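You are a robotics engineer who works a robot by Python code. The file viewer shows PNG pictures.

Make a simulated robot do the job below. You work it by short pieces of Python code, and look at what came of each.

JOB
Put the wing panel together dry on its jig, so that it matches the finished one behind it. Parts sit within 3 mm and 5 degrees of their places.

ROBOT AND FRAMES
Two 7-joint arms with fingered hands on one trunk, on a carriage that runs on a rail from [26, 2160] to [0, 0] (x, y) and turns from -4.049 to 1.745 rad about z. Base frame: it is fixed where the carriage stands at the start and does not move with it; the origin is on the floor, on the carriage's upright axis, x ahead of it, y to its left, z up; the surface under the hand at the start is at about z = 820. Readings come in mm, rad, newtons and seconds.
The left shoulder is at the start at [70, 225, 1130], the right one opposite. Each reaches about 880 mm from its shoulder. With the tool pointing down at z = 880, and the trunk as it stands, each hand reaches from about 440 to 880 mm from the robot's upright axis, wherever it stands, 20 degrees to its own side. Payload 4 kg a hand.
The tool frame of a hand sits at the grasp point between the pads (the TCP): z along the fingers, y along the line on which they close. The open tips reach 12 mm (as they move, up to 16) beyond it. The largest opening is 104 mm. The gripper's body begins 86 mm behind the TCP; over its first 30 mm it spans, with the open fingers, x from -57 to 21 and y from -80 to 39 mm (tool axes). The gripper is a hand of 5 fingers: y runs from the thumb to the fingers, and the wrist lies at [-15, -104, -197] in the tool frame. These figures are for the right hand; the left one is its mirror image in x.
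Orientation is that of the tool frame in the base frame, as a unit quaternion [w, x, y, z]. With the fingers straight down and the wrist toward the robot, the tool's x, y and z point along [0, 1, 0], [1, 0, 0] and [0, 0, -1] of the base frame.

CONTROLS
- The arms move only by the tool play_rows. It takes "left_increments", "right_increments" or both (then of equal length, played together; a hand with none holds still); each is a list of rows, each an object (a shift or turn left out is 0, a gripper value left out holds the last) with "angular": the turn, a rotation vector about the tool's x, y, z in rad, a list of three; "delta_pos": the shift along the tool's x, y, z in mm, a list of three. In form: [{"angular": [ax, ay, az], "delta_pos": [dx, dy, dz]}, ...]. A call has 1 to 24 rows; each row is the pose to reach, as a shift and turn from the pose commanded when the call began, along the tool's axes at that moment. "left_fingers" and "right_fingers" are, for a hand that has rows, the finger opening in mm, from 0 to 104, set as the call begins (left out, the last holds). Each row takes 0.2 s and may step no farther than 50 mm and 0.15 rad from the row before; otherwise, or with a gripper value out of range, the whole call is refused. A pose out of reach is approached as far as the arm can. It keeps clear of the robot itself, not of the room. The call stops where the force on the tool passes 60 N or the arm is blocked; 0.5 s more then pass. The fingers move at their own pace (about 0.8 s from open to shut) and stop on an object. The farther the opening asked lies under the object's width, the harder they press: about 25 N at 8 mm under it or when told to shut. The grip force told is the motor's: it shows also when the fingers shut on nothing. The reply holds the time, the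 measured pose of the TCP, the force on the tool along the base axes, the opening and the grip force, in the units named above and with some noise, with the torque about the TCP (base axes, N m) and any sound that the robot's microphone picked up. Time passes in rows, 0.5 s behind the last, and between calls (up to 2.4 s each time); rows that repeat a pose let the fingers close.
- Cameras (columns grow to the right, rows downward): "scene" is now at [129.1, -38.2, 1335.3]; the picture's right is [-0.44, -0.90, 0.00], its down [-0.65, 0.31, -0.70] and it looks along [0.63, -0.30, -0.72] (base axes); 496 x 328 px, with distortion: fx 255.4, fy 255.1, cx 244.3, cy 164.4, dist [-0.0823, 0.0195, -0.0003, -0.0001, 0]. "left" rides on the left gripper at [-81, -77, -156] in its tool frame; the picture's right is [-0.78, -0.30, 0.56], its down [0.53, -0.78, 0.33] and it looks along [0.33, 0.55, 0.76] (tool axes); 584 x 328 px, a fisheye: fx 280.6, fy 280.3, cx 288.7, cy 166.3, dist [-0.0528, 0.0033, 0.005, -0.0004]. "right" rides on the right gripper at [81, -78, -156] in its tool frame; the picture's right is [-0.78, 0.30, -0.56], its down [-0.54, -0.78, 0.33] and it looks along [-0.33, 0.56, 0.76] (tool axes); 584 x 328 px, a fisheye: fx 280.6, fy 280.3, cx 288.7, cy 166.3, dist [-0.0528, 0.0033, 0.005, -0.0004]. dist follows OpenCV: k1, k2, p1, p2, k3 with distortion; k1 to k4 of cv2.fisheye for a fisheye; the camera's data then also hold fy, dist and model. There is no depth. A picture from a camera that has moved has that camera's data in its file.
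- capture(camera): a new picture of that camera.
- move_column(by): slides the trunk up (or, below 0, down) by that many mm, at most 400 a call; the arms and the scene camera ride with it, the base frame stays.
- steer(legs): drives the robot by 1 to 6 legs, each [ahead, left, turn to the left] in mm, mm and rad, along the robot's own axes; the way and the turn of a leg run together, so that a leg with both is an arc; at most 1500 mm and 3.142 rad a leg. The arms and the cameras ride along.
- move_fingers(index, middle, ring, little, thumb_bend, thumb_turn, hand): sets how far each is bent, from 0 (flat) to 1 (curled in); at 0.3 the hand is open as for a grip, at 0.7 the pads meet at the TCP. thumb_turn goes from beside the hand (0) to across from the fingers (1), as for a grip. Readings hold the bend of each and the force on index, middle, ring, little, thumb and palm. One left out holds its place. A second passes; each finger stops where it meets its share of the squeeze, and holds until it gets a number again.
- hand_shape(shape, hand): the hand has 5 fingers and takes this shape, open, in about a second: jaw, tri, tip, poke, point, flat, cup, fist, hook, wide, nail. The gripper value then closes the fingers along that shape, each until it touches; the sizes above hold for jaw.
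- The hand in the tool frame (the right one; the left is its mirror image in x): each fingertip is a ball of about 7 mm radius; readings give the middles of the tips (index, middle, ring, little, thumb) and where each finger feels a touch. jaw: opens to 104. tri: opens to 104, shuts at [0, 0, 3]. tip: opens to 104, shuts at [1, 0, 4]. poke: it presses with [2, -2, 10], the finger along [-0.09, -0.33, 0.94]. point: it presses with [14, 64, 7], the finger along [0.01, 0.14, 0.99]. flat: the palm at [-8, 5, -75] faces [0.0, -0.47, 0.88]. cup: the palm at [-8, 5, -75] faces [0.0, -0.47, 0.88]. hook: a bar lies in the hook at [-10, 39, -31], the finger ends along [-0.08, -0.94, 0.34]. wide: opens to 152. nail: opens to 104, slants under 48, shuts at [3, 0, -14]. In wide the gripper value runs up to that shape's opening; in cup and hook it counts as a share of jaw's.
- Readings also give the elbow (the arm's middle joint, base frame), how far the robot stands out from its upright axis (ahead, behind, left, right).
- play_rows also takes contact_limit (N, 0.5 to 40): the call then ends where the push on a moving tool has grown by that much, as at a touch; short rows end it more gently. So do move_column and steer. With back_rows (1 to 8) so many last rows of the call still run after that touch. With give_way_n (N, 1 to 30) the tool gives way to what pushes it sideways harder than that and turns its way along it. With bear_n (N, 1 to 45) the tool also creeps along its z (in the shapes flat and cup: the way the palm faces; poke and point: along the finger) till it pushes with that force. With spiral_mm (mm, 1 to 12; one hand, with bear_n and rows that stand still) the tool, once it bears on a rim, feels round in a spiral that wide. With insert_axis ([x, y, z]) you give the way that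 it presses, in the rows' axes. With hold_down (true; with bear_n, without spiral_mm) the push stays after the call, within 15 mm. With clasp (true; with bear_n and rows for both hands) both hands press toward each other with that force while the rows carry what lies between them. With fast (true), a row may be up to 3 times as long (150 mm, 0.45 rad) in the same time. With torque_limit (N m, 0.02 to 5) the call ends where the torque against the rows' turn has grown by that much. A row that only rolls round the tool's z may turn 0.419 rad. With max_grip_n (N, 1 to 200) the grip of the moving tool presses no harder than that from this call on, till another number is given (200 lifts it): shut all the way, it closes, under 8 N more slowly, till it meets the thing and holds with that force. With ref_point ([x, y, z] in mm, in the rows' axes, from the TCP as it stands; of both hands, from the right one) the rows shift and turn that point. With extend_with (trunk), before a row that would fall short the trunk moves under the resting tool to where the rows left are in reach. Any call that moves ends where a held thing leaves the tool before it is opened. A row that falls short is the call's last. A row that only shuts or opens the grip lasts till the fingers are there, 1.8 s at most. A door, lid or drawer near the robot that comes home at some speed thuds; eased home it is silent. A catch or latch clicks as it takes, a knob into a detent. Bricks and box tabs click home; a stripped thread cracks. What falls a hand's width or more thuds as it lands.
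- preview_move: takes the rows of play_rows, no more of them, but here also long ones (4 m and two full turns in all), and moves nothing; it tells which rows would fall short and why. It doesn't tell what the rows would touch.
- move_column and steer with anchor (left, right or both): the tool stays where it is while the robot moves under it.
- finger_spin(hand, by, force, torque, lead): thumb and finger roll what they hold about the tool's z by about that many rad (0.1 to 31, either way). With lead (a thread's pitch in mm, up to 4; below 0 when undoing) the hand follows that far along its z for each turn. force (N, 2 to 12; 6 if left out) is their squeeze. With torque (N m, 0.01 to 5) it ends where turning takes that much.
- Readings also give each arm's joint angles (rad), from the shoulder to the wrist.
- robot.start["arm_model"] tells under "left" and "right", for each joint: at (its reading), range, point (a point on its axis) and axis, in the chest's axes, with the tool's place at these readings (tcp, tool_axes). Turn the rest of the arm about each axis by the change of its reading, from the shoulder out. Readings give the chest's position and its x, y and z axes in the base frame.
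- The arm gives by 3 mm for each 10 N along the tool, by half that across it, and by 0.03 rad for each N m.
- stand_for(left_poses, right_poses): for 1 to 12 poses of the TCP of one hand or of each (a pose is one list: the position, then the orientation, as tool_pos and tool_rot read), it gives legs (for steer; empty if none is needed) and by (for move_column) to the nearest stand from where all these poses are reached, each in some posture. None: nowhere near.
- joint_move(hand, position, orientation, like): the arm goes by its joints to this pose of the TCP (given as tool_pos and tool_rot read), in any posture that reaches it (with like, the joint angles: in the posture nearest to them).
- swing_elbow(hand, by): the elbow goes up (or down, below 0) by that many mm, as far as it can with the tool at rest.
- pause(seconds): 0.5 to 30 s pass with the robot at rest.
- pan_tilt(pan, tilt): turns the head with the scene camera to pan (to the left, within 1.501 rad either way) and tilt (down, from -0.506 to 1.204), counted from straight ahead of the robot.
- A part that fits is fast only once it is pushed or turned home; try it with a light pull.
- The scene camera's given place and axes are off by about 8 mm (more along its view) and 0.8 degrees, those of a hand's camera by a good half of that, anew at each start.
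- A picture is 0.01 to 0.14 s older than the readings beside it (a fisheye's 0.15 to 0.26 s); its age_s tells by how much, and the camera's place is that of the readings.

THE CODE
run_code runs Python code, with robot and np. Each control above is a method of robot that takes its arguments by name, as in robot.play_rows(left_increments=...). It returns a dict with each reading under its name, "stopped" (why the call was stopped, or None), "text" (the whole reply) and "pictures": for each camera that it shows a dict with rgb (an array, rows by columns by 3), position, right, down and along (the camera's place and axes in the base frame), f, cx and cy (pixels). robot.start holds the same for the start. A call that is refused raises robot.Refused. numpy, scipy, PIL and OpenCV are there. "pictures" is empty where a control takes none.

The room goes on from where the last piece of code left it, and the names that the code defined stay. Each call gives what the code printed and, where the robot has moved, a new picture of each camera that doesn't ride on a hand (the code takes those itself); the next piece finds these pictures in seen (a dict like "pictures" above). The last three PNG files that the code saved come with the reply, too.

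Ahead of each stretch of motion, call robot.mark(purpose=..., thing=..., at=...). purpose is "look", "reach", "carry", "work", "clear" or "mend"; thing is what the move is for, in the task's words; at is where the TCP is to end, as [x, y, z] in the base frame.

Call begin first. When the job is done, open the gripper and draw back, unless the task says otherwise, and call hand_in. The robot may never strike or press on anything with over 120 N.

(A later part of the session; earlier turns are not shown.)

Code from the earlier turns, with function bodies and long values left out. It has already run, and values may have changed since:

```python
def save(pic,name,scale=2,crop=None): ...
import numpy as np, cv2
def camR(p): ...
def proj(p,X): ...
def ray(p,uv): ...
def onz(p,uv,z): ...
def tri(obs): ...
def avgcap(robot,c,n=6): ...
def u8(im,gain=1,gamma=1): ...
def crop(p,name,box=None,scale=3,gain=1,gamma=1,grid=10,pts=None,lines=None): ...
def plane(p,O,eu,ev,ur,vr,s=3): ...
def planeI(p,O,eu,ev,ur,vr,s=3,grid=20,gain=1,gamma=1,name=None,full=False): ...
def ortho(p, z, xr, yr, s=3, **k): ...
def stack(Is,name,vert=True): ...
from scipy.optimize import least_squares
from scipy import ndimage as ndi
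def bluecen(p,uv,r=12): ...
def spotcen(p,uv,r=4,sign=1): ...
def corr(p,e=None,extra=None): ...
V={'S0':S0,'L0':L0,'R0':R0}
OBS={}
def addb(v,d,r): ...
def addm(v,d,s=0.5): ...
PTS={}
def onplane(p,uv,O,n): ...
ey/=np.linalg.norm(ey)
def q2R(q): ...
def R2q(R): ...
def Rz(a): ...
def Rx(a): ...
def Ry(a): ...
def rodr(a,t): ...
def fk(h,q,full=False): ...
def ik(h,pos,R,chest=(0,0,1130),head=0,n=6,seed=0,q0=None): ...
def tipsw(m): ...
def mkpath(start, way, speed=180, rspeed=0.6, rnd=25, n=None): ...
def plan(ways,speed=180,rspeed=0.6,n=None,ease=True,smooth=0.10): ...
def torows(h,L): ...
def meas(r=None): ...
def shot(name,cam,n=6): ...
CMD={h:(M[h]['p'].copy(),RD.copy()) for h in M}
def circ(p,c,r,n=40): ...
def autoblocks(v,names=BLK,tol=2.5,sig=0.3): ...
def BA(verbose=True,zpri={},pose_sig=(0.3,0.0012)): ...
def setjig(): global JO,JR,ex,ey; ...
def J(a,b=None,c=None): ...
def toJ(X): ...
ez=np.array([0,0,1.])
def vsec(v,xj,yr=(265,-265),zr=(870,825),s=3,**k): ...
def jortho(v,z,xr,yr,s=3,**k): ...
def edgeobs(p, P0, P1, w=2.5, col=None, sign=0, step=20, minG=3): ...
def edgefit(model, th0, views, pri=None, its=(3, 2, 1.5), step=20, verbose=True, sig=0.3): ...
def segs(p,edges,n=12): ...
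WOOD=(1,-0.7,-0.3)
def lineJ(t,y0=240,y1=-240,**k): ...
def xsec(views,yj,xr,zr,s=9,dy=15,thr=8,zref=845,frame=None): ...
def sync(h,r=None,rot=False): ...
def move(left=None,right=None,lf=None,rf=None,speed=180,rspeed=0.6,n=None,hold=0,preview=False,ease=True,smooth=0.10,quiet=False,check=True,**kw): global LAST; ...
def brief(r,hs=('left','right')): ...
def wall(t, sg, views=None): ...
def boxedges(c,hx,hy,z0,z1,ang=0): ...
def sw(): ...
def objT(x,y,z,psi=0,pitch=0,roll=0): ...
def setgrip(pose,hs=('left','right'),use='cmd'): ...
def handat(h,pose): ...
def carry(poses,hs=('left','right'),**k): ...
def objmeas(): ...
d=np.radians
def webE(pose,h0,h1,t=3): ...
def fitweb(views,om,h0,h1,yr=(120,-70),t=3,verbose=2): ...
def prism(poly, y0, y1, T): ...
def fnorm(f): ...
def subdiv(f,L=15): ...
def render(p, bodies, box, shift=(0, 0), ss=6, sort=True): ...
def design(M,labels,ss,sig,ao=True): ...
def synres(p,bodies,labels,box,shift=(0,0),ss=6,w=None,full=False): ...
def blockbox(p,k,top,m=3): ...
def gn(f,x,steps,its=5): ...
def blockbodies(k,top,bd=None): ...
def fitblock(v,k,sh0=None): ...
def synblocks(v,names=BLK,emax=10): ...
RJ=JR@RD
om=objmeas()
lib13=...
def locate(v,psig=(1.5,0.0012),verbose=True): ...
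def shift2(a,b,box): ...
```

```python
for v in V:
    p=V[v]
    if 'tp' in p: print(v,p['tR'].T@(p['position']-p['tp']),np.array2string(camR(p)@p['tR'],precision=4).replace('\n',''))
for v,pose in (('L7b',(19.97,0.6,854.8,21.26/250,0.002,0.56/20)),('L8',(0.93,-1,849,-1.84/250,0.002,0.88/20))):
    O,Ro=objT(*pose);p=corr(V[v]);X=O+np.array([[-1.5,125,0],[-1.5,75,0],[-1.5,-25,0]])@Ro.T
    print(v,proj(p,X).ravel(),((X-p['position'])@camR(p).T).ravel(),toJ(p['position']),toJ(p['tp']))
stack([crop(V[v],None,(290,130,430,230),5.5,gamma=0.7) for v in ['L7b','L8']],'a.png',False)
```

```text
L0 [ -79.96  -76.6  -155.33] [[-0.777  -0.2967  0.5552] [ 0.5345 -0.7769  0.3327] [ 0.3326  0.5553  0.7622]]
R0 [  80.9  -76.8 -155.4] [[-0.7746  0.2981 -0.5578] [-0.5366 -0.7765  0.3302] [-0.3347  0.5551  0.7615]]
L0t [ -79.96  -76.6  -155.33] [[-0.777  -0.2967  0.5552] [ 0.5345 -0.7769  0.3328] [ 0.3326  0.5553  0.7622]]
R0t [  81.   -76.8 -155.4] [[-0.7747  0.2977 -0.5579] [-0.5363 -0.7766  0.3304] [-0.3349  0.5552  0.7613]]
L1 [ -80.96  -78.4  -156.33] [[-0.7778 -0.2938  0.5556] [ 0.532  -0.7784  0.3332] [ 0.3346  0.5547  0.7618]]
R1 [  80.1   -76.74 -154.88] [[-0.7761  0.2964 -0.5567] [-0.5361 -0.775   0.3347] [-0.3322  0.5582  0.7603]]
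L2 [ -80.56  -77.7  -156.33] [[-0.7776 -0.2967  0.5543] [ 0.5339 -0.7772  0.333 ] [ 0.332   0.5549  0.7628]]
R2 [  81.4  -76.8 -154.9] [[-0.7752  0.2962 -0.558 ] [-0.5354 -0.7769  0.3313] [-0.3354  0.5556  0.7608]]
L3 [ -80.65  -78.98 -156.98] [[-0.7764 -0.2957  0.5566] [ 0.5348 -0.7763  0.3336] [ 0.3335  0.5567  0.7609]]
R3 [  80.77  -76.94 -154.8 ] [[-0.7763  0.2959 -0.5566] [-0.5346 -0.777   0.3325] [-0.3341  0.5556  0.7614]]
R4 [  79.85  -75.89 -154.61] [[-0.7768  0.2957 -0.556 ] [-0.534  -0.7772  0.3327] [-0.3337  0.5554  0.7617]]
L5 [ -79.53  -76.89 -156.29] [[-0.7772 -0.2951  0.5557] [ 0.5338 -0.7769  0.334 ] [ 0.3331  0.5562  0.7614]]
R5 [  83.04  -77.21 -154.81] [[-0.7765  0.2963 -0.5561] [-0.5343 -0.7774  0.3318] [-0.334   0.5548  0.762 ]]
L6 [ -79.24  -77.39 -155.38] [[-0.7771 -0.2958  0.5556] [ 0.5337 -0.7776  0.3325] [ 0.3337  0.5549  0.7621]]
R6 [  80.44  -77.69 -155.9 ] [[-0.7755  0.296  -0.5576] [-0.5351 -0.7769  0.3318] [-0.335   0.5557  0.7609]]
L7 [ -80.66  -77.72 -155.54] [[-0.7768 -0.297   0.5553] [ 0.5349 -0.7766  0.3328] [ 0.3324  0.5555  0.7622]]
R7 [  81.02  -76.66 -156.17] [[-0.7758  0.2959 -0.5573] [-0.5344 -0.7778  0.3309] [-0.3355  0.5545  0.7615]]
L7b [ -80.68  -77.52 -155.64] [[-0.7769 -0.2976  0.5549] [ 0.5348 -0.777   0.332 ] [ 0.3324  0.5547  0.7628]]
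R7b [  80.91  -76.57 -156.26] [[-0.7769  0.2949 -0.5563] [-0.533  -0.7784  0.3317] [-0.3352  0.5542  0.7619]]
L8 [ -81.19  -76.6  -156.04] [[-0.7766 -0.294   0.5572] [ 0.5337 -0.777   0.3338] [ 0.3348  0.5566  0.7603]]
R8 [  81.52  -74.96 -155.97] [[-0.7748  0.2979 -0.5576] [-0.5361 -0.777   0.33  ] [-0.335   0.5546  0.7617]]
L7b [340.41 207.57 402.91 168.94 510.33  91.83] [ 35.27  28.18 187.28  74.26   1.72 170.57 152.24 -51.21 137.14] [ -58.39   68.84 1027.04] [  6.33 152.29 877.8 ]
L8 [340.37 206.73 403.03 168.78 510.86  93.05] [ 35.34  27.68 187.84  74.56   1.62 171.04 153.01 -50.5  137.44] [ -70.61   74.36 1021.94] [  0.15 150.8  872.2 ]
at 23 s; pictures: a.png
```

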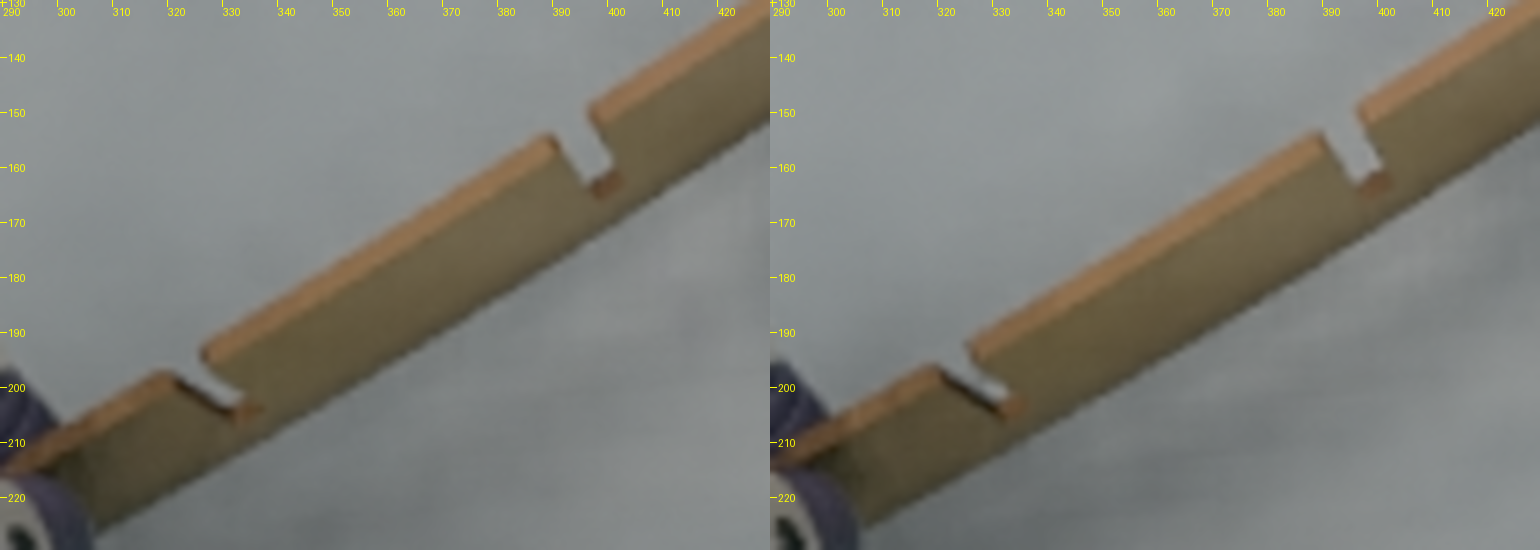

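```python
def rel(h,*ds):
    return [(CMD[h][0]+JR@np.array(d_,float),CMD[h][1]) for d_ in ds]
z0={h:CMD[h][0][2] for h in CMD}
move(left=rel('left',(-2,0.5,-2),(-2,0.5,-12.5)),right=rel('right',(-0.1,0.5,-2),(-0.1,0.5,-12.5)),speed=14,contact_limit=3,ease=False,smooth=0)
LAST=robot.pause(seconds=0.5);brief(LAST)
shot('L9','left');shot('R9','right')
synblocks('L9',['F1','B1','T1'],emax=8);synblocks('R9',['F1','B1','T1'],emax=8)
for v in ['L9','R9']: locate(v);fitweb([v],[0,0,838,0,0],27.5,15.4)
stack([jortho(v,845,(-20,20),(-90,140),6.8,grid=10,full=False,gamma=0.7) for v in ['L9','R9']]+[jortho('R9',845,(-20,20),(-260,-30),6.8,grid=10,gamma=0.7),jortho('L9',845,(-20,20),(30,260),6.8,grid=10,gamma=0.7)],'a.png')
```

```text
STOPPED: stopped in row 5 (left hand): the force on the tool changed by as much as was asked; the commanded pose now lies on the row's line, as far along as the tool got
left J [ -1.98 152.36 864.3 ] err [0. 0. 0.] [-0.09  0.32 -0.09] F [-0.7 -0.2  0.4] T [-0.01  0.01  0.06] gap 0.0 grip 8.5 ff [7.4, 0.1, 0.0, 0.0, 7.6, 0.1]
right J [  0.49 -99.93 857.5 ] err [0. 0. 0.] [ 0.07 -0.    0.07] F [ 2.  -1.1 -0.4] T [-0.02 -0.03 -0.02] gap 0.1 grip 8.1 ff [7.9, 0.0, 0.0, 0.0, 6.8, 0.0]
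  > stopped in row 5 (left hand): the force on the tool changed by as much as was asked; the commanded pose now lies on the row's line, as far along as the tool got
left J [ -1.88 152.37 864.4 ] err [0.1 0.  0.1] [-0.09  0.32 -0.09] F [-0.8  0.5  0.3] T [-0.03 -0.03  0.05] gap 0.0 grip 8.5 ff [7.3, 0.1, 0.0, 0.1, 7.6, 0.1]
right J [  0.59 -99.93 857.5 ] err [0.1 0.  0. ] [ 0.07 -0.    0.07] F [ 2.  -0.5 -1.3] T [-0.02  0.02 -0.01] gap 0.1 grip 8.0 ff [7.9, 0.0, 0.0, 0.0, 7.0, 0.0]
L9 [('F1', [2.1, -2.1], 5.9, 1.01, ''), ('B1', [0.9, -1.7], 5.1, 0.82, ''), ('T1', [0.7, -1.2], 5.4, 0.78, '')]
R9 [('F1', [-0.1, -3.0], 3.9, 0.98, ''), ('B1', [-0.3, -1.6], 3.9, 0.85, ''), ('T1', [-0.5, -0.9], 8.6, 0.79, 'X')]
L9 cam [-0.12  1.61 -0.94] [ 0.01 -0.03 -0.07] tcp shift [ 0.07  1.55 -0.88] res [-0.2  0.1  0.1  0.   0.  -0.2]
Traceback (most recent call last):
  File "code44", line 9, in <module>
    for v in ['L9','R9']: locate(v);fitweb([v],[0,0,838,0,0],27.5,15.4)
                                    ~~~~~~^^^^^^^^^^^^^^^^^^^^^^^^^^^^^
  File "code30", line 9, in fitweb
    return edgefit(model,[om[0],om[3]*250,0],views,its=(3.5,2,1.5),verbose=verbose)
ValueError: need at least one array to concatenate
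at 25 s; pictures: scene
```

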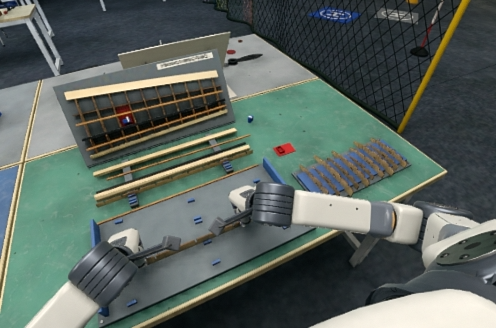

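```python
locate('R9')
for v in ['L9','R9']: fitweb([v],[0,0,842,0,0],27.5,15.4)
stack([jortho(v,845,(-20,20),(-90,140),6.8,grid=10,full=False,gamma=0.7) for v in ['L9','R9']]+[jortho('R9',845,(-20,20),(-260,-30),6.8,grid=10,gamma=0.7),jortho('L9',845,(-20,20),(30,260),6.8,grid=10,gamma=0.7)],'a.png')
```

```text
R9 cam [-1.46 -0.95  0.38] [-0.01  0.01 -0.03] tcp shift [-1.52 -1.    0.37] res [-0.1 -0.   0.1  0. ]
th [1.2  0.06 0.15] sd [0.09 0.26 0.11]
[(0, 'L9', 8, 0.01), (1, 'L9', 10, -0.0)]
th [ 1.34 -0.7   0.11] sd [0.08 0.25 0.1 ]
[(0, 'R9', 9, -0.02), (1, 'R9', 10, -0.0)]
at 25 s; pictures: a.png
```

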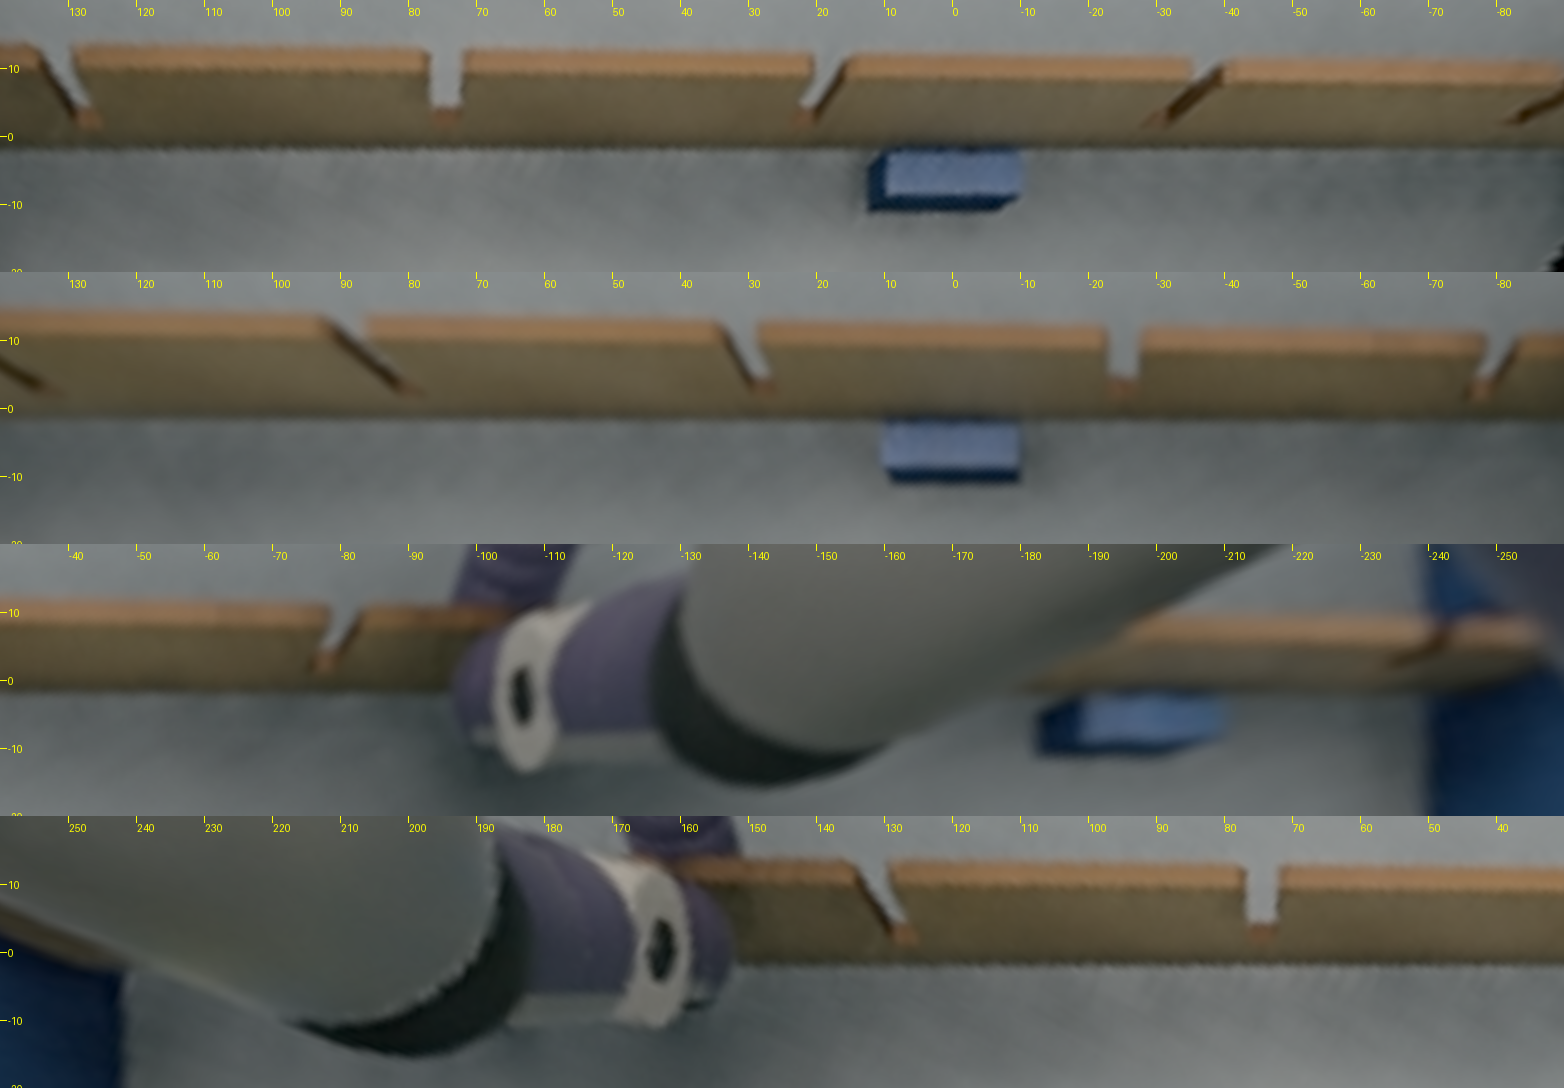

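```python
move(left=rel('left',(0,0,-3),(0,0,-9)),right=rel('right',(0.7,0,-3),(0.7,0,-9)),speed=12,contact_limit=5,ease=False,smooth=0)
LAST=robot.pause(seconds=0.5);brief(LAST)
shot('L10','left');shot('R10','right')
synblocks('L10',['F1','B1','T1'],emax=8);synblocks('R10',['F1','B1','T1'],emax=8)
for v in ['L10','R10']: locate(v);fitweb([v],[0,0,838,0,0],27.5,15.4)
stack([jortho(v,845,(-20,20),(-90,140),6.8,grid=10,full=False,gamma=0.7) for v in ['L10','R10']]+[jortho('R10',845,(-20,20),(-260,-30),6.8,grid=10,gamma=0.7),jortho('L10',845,(-20,20),(30,260),6.8,grid=10,gamma=0.7)],'a.png')
```

```text
left J [ -3.26 151.44 857.4 ] err [-1.29 -0.92  2.1 ] [-0.25  0.16 -0.09] F [ 2.3 -0.2  4.2] T [-0.01  0.    0.02] gap 0.0 grip 7.9 ff [8.8, 0.0, 0.0, 0.0, 7.0, 0.0]
right J [   0.19 -100.13  851.4 ] err [-1.  -0.2  2.9] [ 0.15 -0.08  0.23] F [ 0.5 -1.1  4.1] T [ 0.   -0.01  0.02] gap 0.1 grip 8.0 ff [7.7, 0.0, 0.0, 0.0, 8.4, 0.0]
left J [ -3.36 151.34 857.2 ] err [-1.38 -1.02  1.9 ] [-0.25  0.16 -0.09] F [ 1.9 -0.5  2.4] T [-0.02 -0.01 -0.01] gap 0.4 grip 8.2 ff [9.1, 0.0, 0.0, 0.1, 6.9, 0.0]
right J [   0.29 -100.13  851.3 ] err [-0.9 -0.2  2.8] [ 0.15 -0.08  0.07] F [-0.7 -1.   3.9] T [-0.02  0.   -0.01] gap 0.1 grip 7.7 ff [7.9, 0.0, 0.0, 0.0, 8.3, 0.0]
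L10 [('F1', [-0.0, 1.6], 5.8, 0.99, ''), ('B1', [-0.5, 0.3], 5.3, 0.86, '')]
R10 [('F1', [-1.2, -0.0], 4.0, 0.97, ''), ('B1', [-1.1, -0.2], 4.0, 0.87, ''), ('T1', [-0.8, 0.1], 10.9, 0.82, 'X')]
L10 cam [ 0.8  -1.03 -0.94] [-0.    0.01  0.01] tcp shift [ 0.76 -1.03 -0.95] res [ 0. -0.  0.  0.]
th [ 0.25 -0.3  -0.88] sd [0.2  0.35 0.22]
[(0, 'L10', 2, -0.0), (1, 'L10', 10, 0.03)]
R10 cam [ 0.38 -0.66  0.08] [-0.   -0.   -0.02] tcp shift [ 0.36 -0.7   0.09] res [-0. -0.  0.  0.]
th [ 0.46 -0.54 -1.01] sd [0.16 0.31 0.16]
[(0, 'R10', 2, -0.0), (1, 'R10', 10, 0.01)]
at 26 s; pictures: scene, a.png
```

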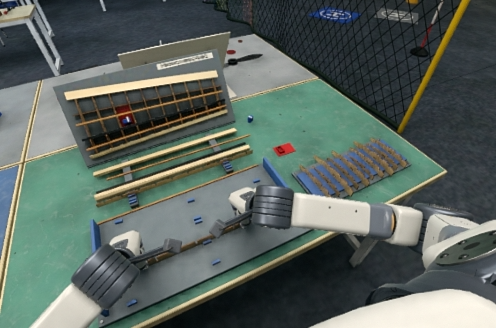

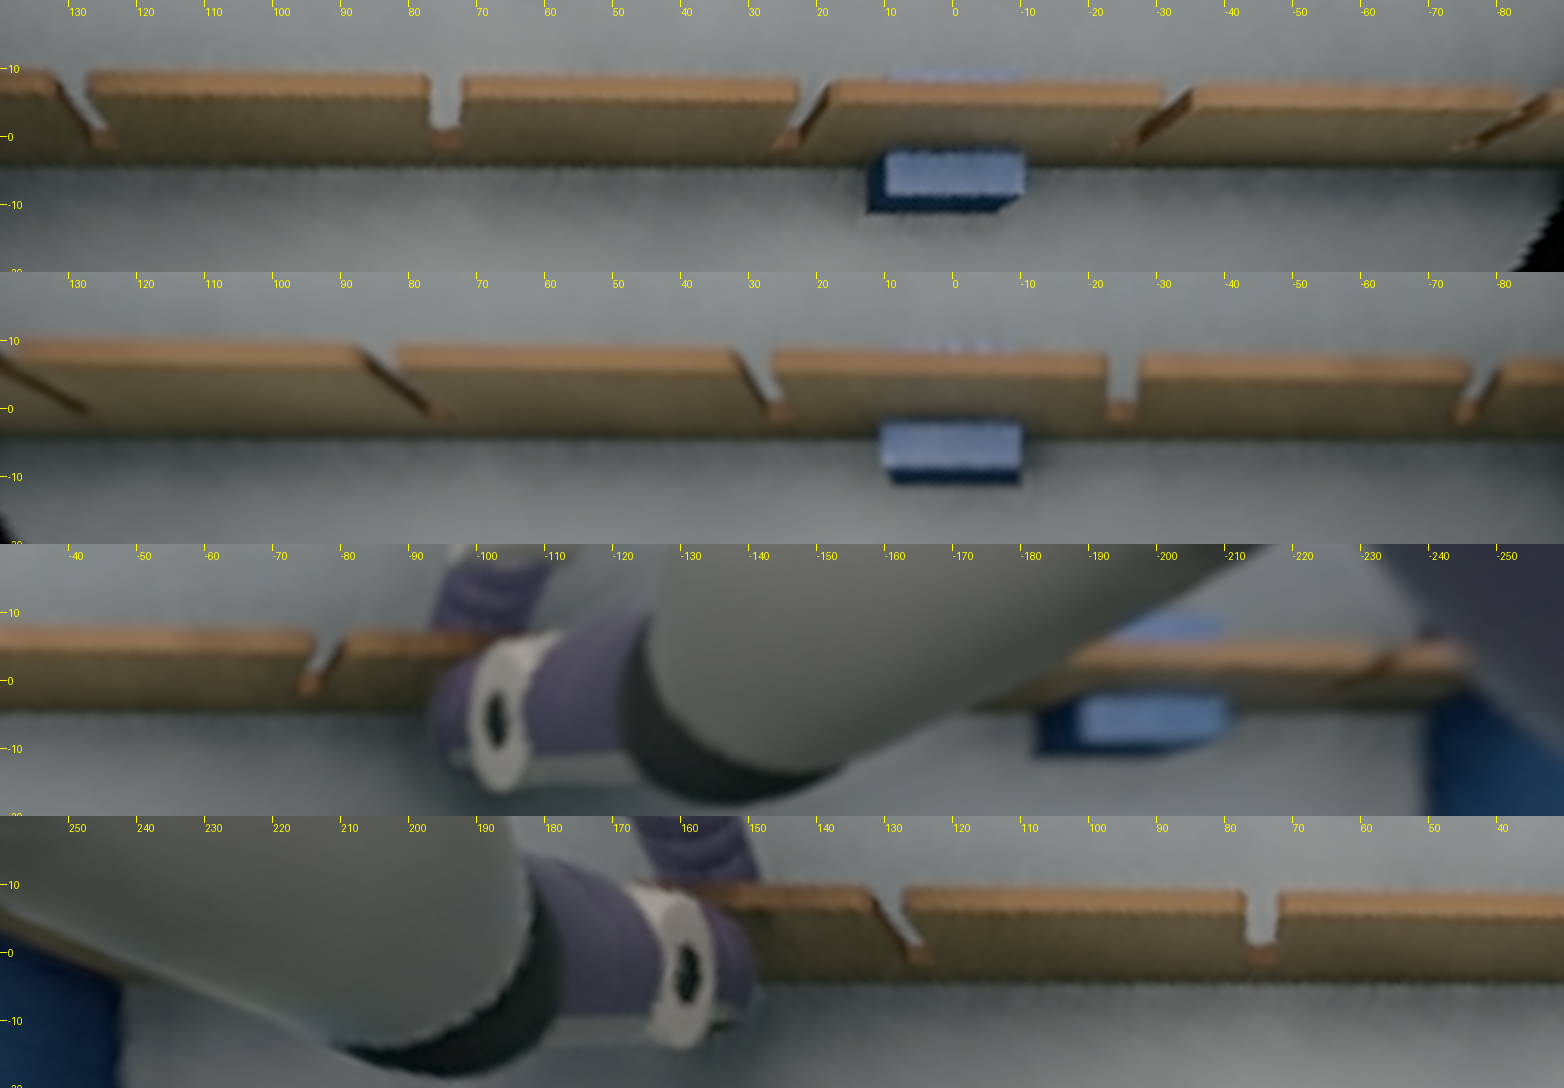

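```python
for v in ['L6','R6']: print(v,V[v].get('extra'))
GV=['L0','L1','R0','R1','L6','R6','L2','R2','L7b','R7b','L8','R8','L9','R9']
print('w2 bottom near');edgefit(lambda t:[lineJ(t,y0=120,y1=-120,col=WOOD,sign=-1)],[233.8,0,837.5,0],GV,verbose=2)
print('w2 top far');edgefit(lambda t:[lineJ(t,y0=120,y1=-120,col=WOOD,sign=1)],[236.8,0,851,0],GV[:8],verbose=2)
print('w1 rack bottom near');edgefit(lambda t:[lineJ(t,y0=120,y1=-120,col=WOOD,sign=-1)],[208.5,0,837.5,0],['S0','S1']+GV[:8],verbose=2)
stack([xsec(['S0','L1','L6','R6','R0','L9','R9'],y,(225,300),(830,866),s=14) for y in [60,-50]],'a.png')
stack([planeI(corr(V[v]),J(233.5,0,0),ey,ez,(265,-265),(865,828),3,grid=25,gamma=0.6) for v in ['L0','L2','R2','L6','R6','L9','R9']],'b.png')
```

```text
L6 [ 0.25  0.    0.08  0.   -0.    0.  ]
R6 [-0.05  0.39  0.03  0.    0.    0.  ]
w2 bottom near
th [233.78  -0.98 836.05   1.33] sd [0.12 0.42 0.14 0.49]
[(0, 'L0', 12, 0.42), (0, 'L1', 12, 0.04), (0, 'R0', 12, 0.56), (0, 'R1', 12, 0.41), (0, 'L6', 11, -0.45), (0, 'R6', 11, -0.22), (0, 'L2', 12, -0.05), (0, 'R2', 12, 0.52), (0, 'L7b', 4, 0.08), (0, 'R7b', 8, 0.18), (0, 'L8', 4, 0.16), (0, 'R8', 7, -0.13), (0, 'L9', 3, -0.09), (0, 'R9', 6, -0.1)]
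w2 top far
th [236.49  -0.91 850.58   1.57] sd [0.23 0.86 0.39 1.53]
[(0, 'L0', 12, -0.09), (0, 'L1', 12, 0.16), (0, 'R0', 12, 0.19), (0, 'R1', 12, 0.22), (0, 'L6', 10, -0.47), (0, 'R6', 11, -0.14), (0, 'L2', 12, 0.08), (0, 'R2', 12, 0.76)]
w1 rack bottom near
th [207.96  -0.25 837.25   0.75] sd [0.15 0.57 0.33 1.22]
[(0, 'S0', 12, 0.03), (0, 'S1', 12, -0.01), (0, 'L0', 12, -0.05), (0, 'L1', 12, 0.28), (0, 'R0', 12, -0.08), (0, 'R1', 12, -0.14), (0, 'L6', 10, -0.11), (0, 'R6', 11, 0.08), (0, 'L2', 12, -0.04), (0, 'R2', 12, 0.32)]
at 26 s; pictures: a.png, b.png
```

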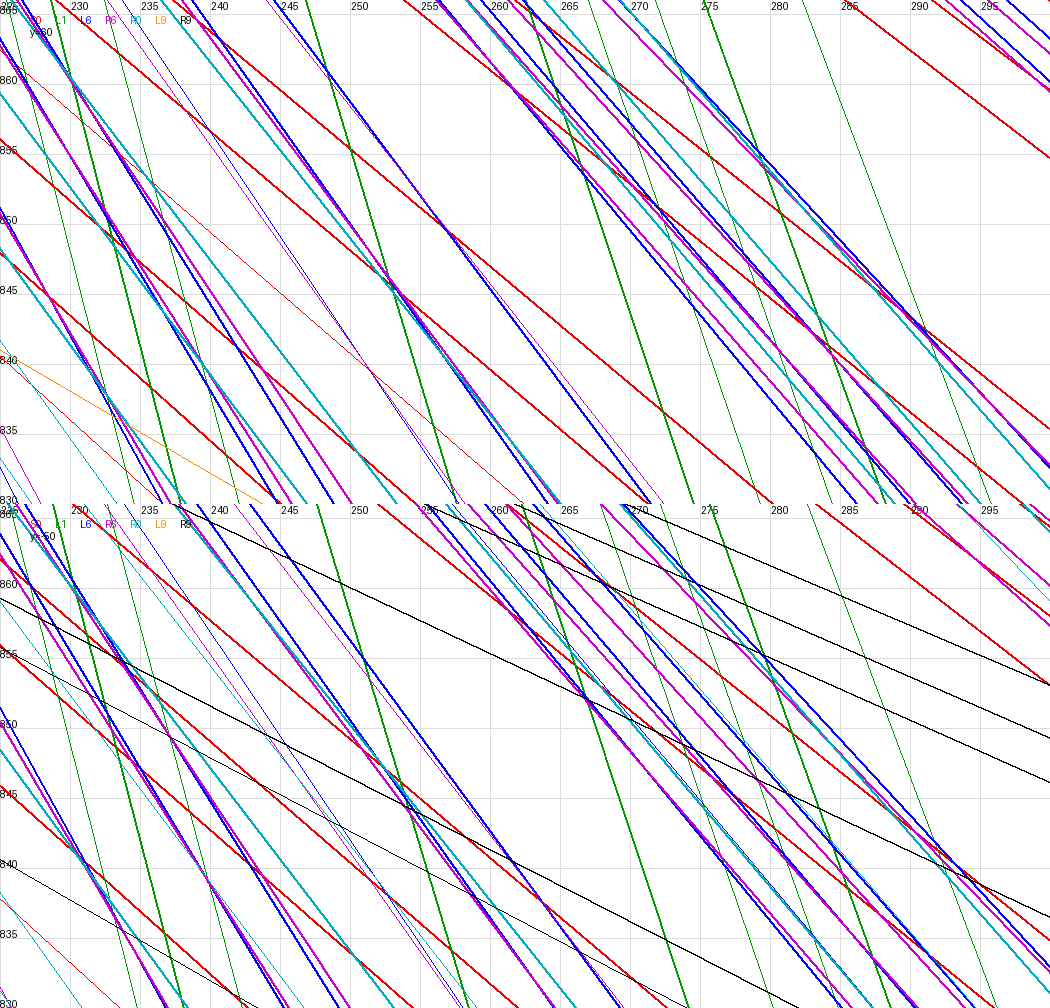

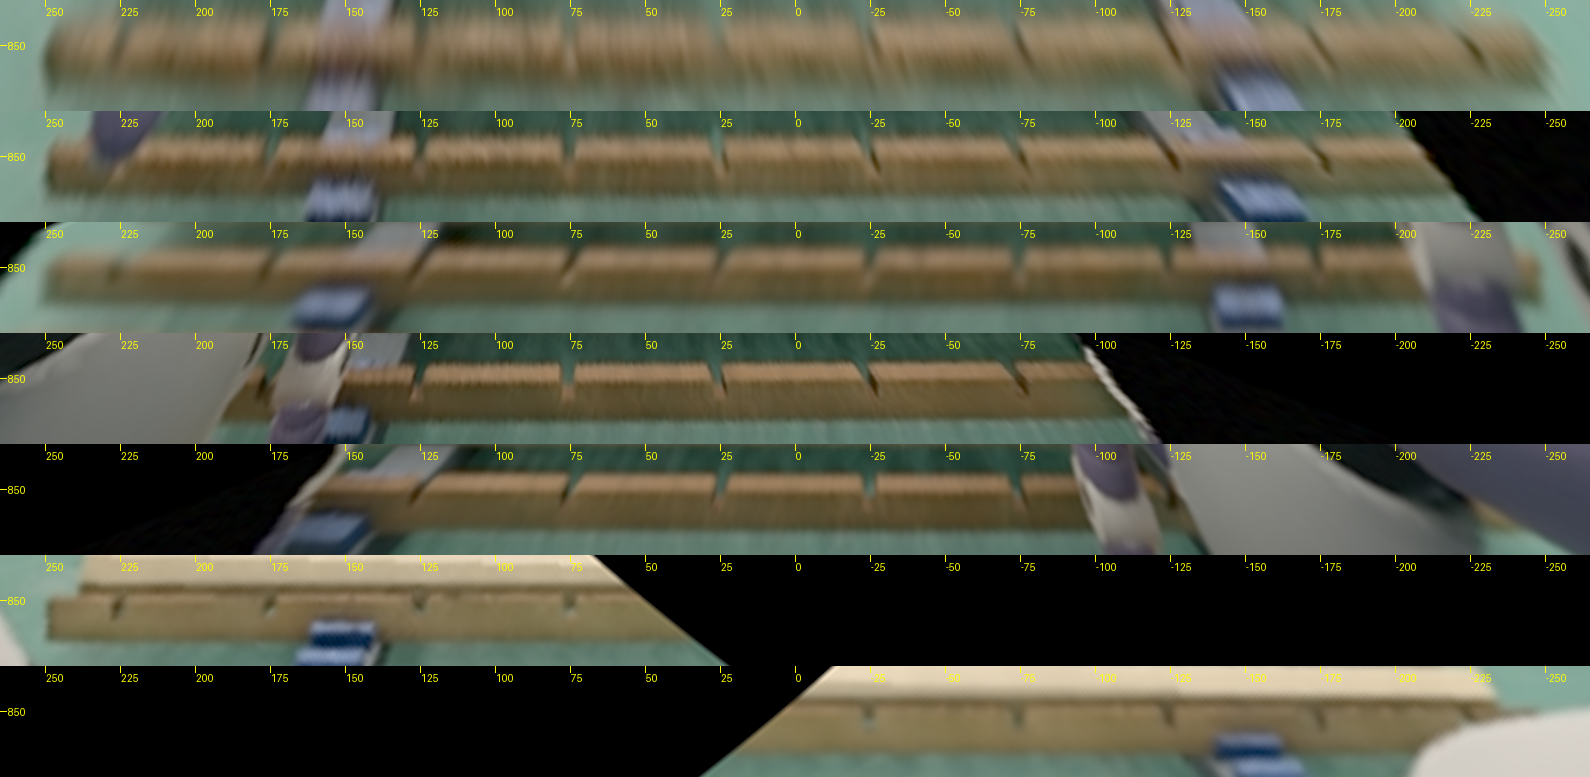

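```python
robot.mark(purpose='clear',thing='front web',at=J(0,150,880).tolist())
CMD['left']=(CMD['left'][0],CMD['left'][1])
move(left=rel('left',(0,0,1.5)),right=rel('right',(0,0,2)),lf=9,rf=9,n=2,quiet=True)
robot.mark(purpose='reach',thing='rear web',at=J(234.5,116,851.5).tolist())
move(left=[(J(-1,150,880),RJ),(J(30,146,890),RJ),(J(200,119,888),RJ),(J(234.3,116,867),RJ)],right=[(J(0,-100,874),RJ),(J(30,-102,886),RJ),(J(200,-114,888),RJ),(J(234.8,-116,867),RJ)],speed=170,hold=2)
shot('L11','left');shot('R11','right')
synblocks('L11',['T0','T1']);synblocks('R11',['T1','T2'])
def fitline(v,x0,z0,z1,t=3,yr=(100,-100)):
    return edgefit(lambda th:[lineJ([th[0]-t/2,th[1],z0,0],yr[0],yr[1],col=WOOD,sign=-1),lineJ([th[0]+t/2,th[1],z1,0],yr[0],yr[1],col=WOOD,sign=1)],[x0,0],[v],verbose=2)
for v in ['L11','R11']: fitline(v,234.8,837.3,851.3);print(v,toJ(V[v]['tp']),V[v]['tR'].T@(V[v]['position']-V[v]['tp']))
crop(V['L11'],'a.png',(200,100,440,300),5,grid=20,gamma=0.7);crop(V['R11'],'b.png',(140,100,380,300),5,grid=20,gamma=0.7)
```

```text
left J [232.58 116.66 868.2 ] err [-1.72  0.66  1.2 ] [ 0.08 -0.08 -0.2 ] F [ 0.3 -0.5  0. ] T [ 0.   -0.01 -0.02] gap 5.9 grip 0.1 ff [0.1, 0.0, 0.0, 0.1, 0.0, 0.0]
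right J [ 233.64 -114.55  867.6 ] err [-1.16  1.45  0.6 ] [0.   0.16 0.13] F [ 0.3 -0.5  0.4] T [-0.01  0.02 -0.01] gap 8.5 grip 0.1 ff [0.1, 0.1, 0.0, 0.0, 0.0, 0.1]
L11 [('T1', [2.1, -0.3], 4.0, 0.93, '')]
R11 [('T1', [-2.1, -1.5], 3.2, 0.92, '')]
th [233.66  -0.1 ] sd [0.05 0.23]
[(0, 'L11', 10, 0.05), (1, 'L11', 10, -0.03)]
L11 [232.58 116.66 868.2 ] [ -82.52  -77.47 -155.83]
th [234.46  -0.05] sd [0.05 0.24]
[(0, 'R11', 10, 0.01), (1, 'R11', 10, 0.02)]
R11 [ 233.64 -114.55  867.6 ] [  81.93  -77.39 -156.18]
at 30 s; pictures: scene, a.png, b.png
```

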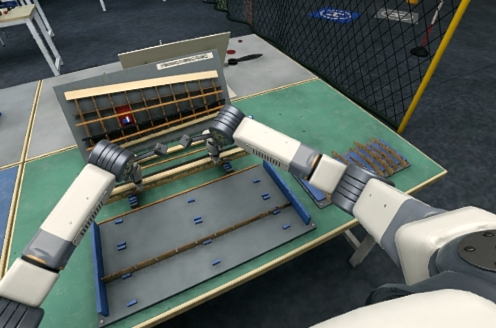

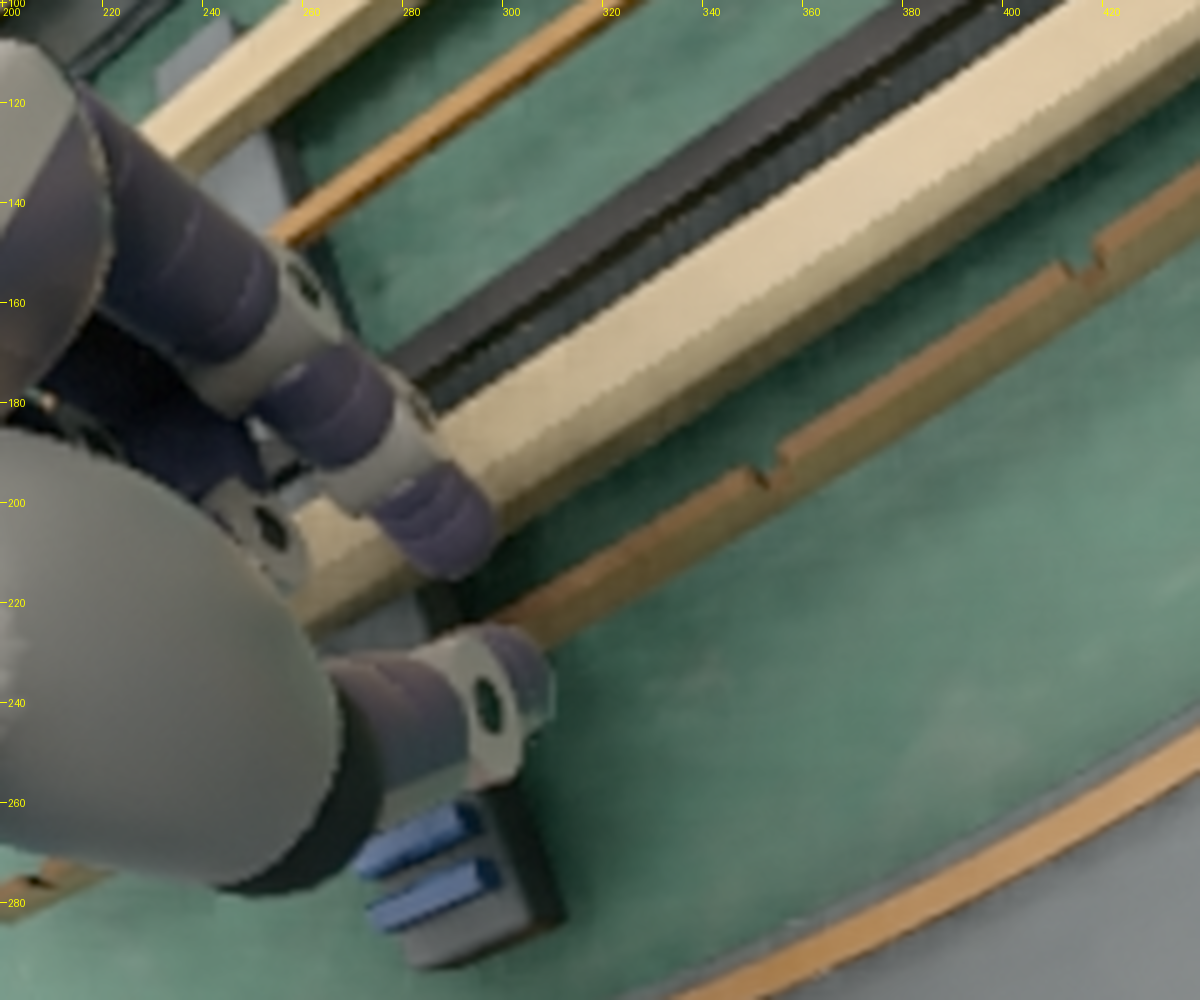

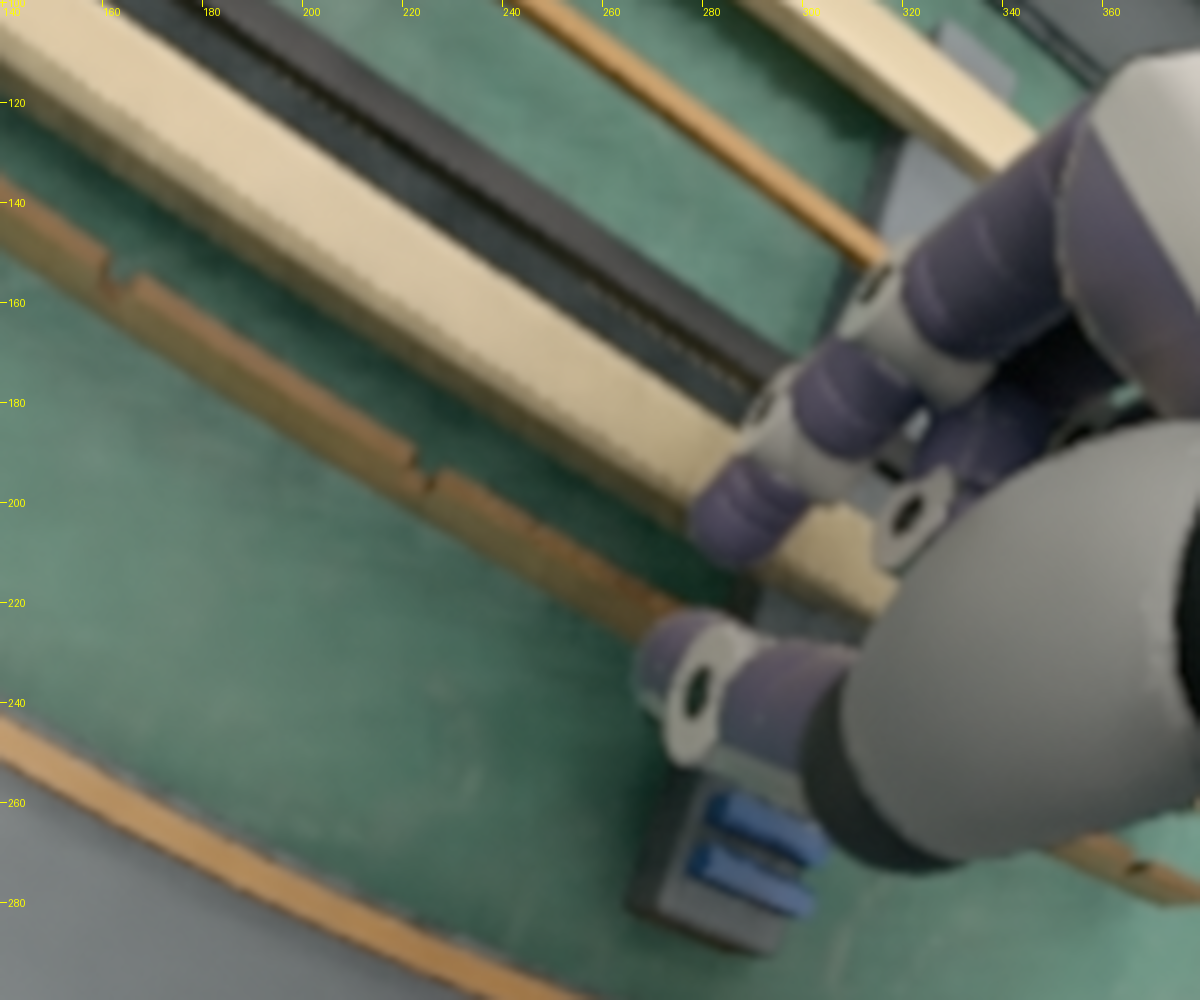

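```python
move(left=rel('left',(0.9,0,-4),(0.9,0,-16.2)),right=rel('right',(0.9,-0.5,-4),(0.9,-0.5,-16)),speed=25,contact_limit=3,ease=False)
if not LAST['stopped']:
    move(left=[CMD['left']],right=[CMD['right']],lf=0,rf=0,max_grip_n=8,n=2)
shot('L12','left');shot('R12','right')
for v in ['L12','R12']: fitline(v,234.8,837.3,851.3);print(v,toJ(V[v]['tp']),V[v]['tR'].T@(V[v]['position']-V[v]['tp']))
crop(V['L12'],'a.png',(200,100,440,300),5,grid=20,gamma=0.7);crop(V['R12'],'b.png',(140,100,380,300),5,grid=20,gamma=0.7)
```

```text
left J [234.59 116.39 851.5 ] err [-0.61  0.39  0.7 ] [ 0.08 -0.08 -0.2 ] F [ 0.3  0.2 -1. ] T [0.01 0.   0.02] gap 5.9 grip 0.0 ff [0.0, 0.1, 0.0, 0.0, 0.0, 0.0]
right J [ 233.55 -115.35  849.8 ] err [-2.15  1.15 -1.2 ] [0.   0.16 0.13] F [0.3 0.2 0. ] T [-0.05 -0.02  0.01] gap 8.5 grip 0.0 ff [0.0, 0.1, 0.0, 0.0, 0.0, 0.0]
left J [234.49 116.39 851.4 ] err [-0.71  0.39  0.6 ] [ 0.08 -0.08 -0.12] F [0.2 0.  1.1] T [ 0.   -0.02 -0.01] gap 0.0 grip 7.8 ff [8.3, 0.0, 0.0, 0.0, 8.1, 0.0]
right J [ 233.65 -115.75  849.9 ] err [-2.05  0.75 -1.1 ] [0.08 0.08 0.21] F [-0.4 -0.6  0. ] T [-0.02 -0.01  0.02] gap 0.0 grip 7.8 ff [7.2, 0.0, 0.0, 0.0, 6.9, 0.1]
th [234.43  -0.49] sd [0.09 0.41]
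[(0, 'L12', 10, -0.94), (1, 'L12', 10, 0.24)]
L12 [234.49 116.39 851.4 ] [ -80.5   -76.82 -155.12]
th [234.81  -0.42] sd [0.09 0.41]
[(0, 'R12', 10, -1.03), (1, 'R12', 10, 0.21)]
R12 [ 233.65 -115.75  849.9 ] [  82.47  -75.96 -156.18]
at 33 s; pictures: scene, a.png, b.png
```

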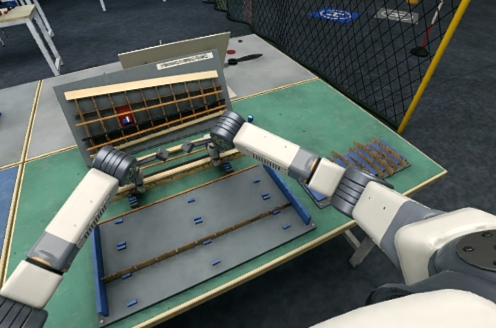

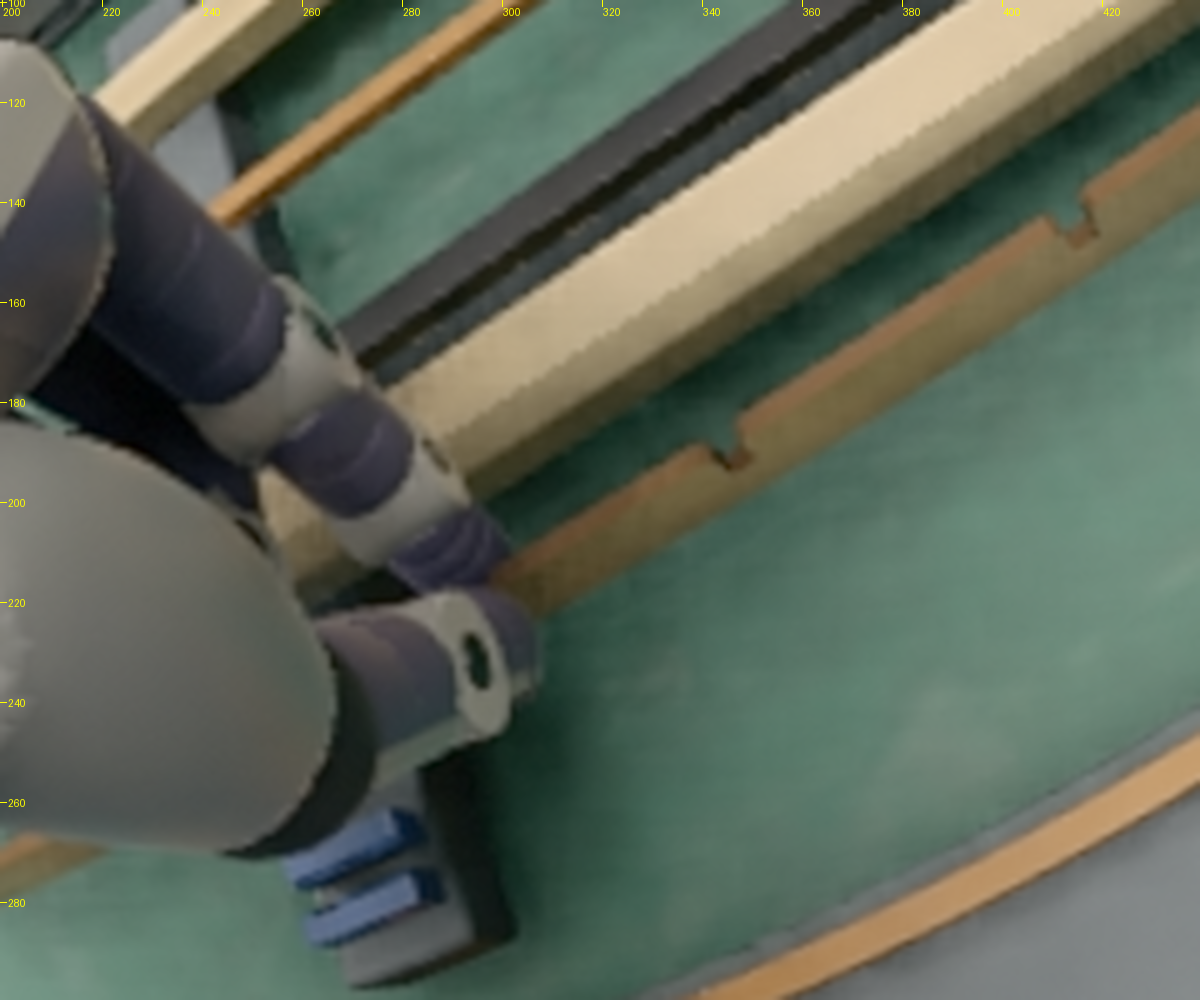

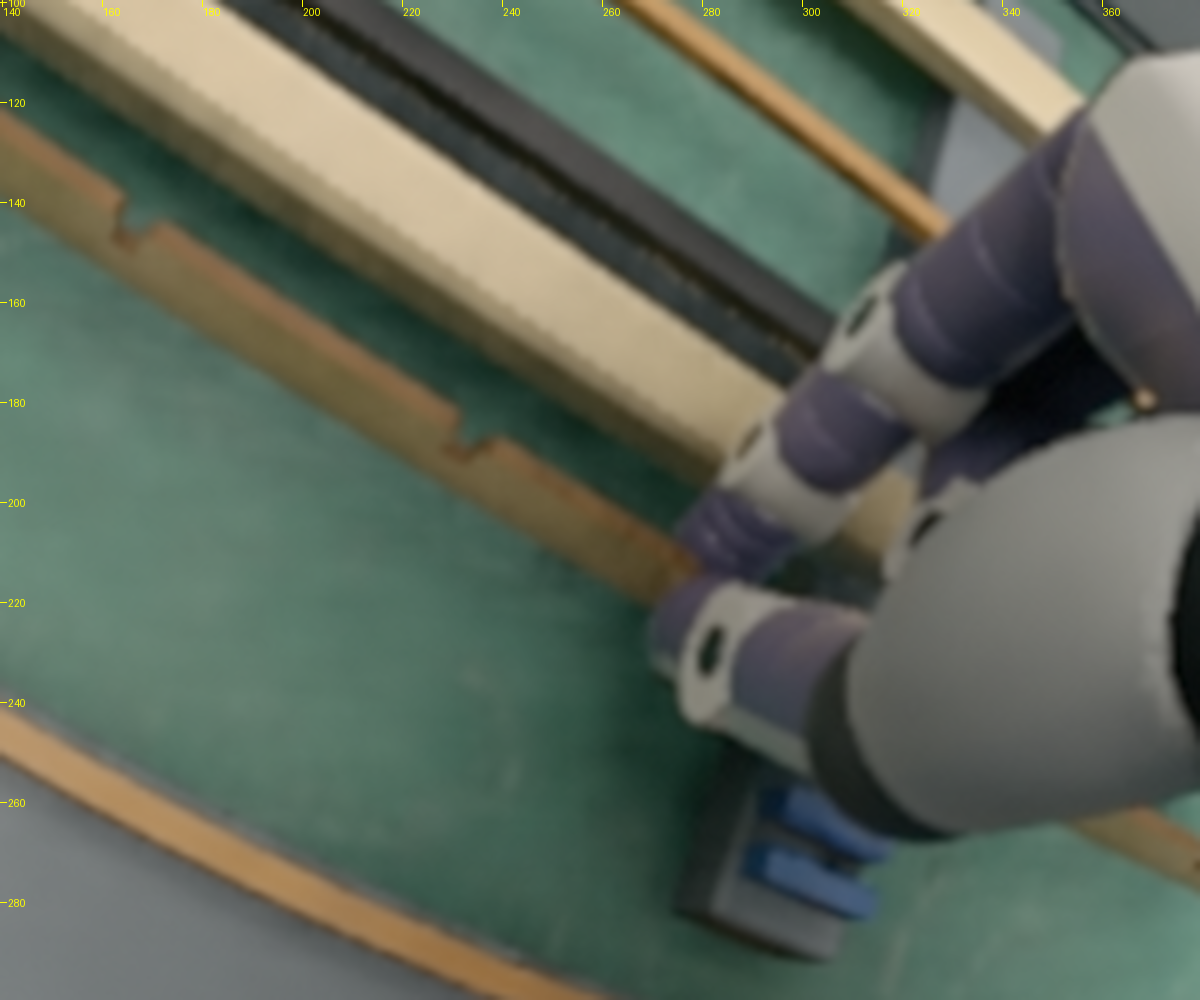

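```python
setgrip((234.8,0.3,837.5,-0.3/250),use='cmd')
PB=-np.arctan(22.6/399.6)
robot.mark(purpose='carry',thing='rear web',at=J(72.8,116,852).tolist())
carry([(234.8,0.3,848),(215,0,852,d(-4.5)),(195,0,852,d(-9)),(105,0,852,d(-9)),(80,0,851,d(-6)),(66.2,0,848.5,PB)],speed=110,rspeed=0.25,hold=2)
shot('L13','left');shot('R13','right')
synblocks('L13',['F1','T1','T0'],emax=12);synblocks('R13',['F1','T1','T2','A2'],emax=12)
crop(V['L13'],'a.png',(170,0,584,328),3.8,grid=20);crop(V['R13'],'b.png',(0,0,414,328),3.8,grid=20)
```

```text
left J [ 69.78 115.43 861.7 ] err [-3.21 -0.07 -0.1 ] [-0.07  0.25  0.05] F [ 0.5  0.  -0.2] T [-0.01  0.01  0.01] gap 0.0 grip 8.2 ff [8.4, 0.0, 0.0, 0.0, 8.3, 0.1]
right J [  59.34 -116.35  863.6 ] err [-1.3   0.32  1.6 ] [-0.01 -0.16 -0.27] F [-0.3 -1.4 -0.9] T [0.04 0.05 0.  ] gap 0.0 grip 7.6 ff [6.8, 0.1, 0.0, 0.1, 6.9, 0.0]
L13 [('T1', [0.5, -1.0], 4.7, 0.85, ''), ('T0', [5.3, 1.6], 14.8, 0.0, 'X')]
R13 [('F1', [-0.2, 0.4], 8.9, 0.9, ''), ('T1', [-1.0, 1.4], 3.5, 0.83, ''), ('T2', [-4.7, -1.6], 9.0, 0.0, 'X')]
at 36 s; pictures: scene, a.png, b.png
```

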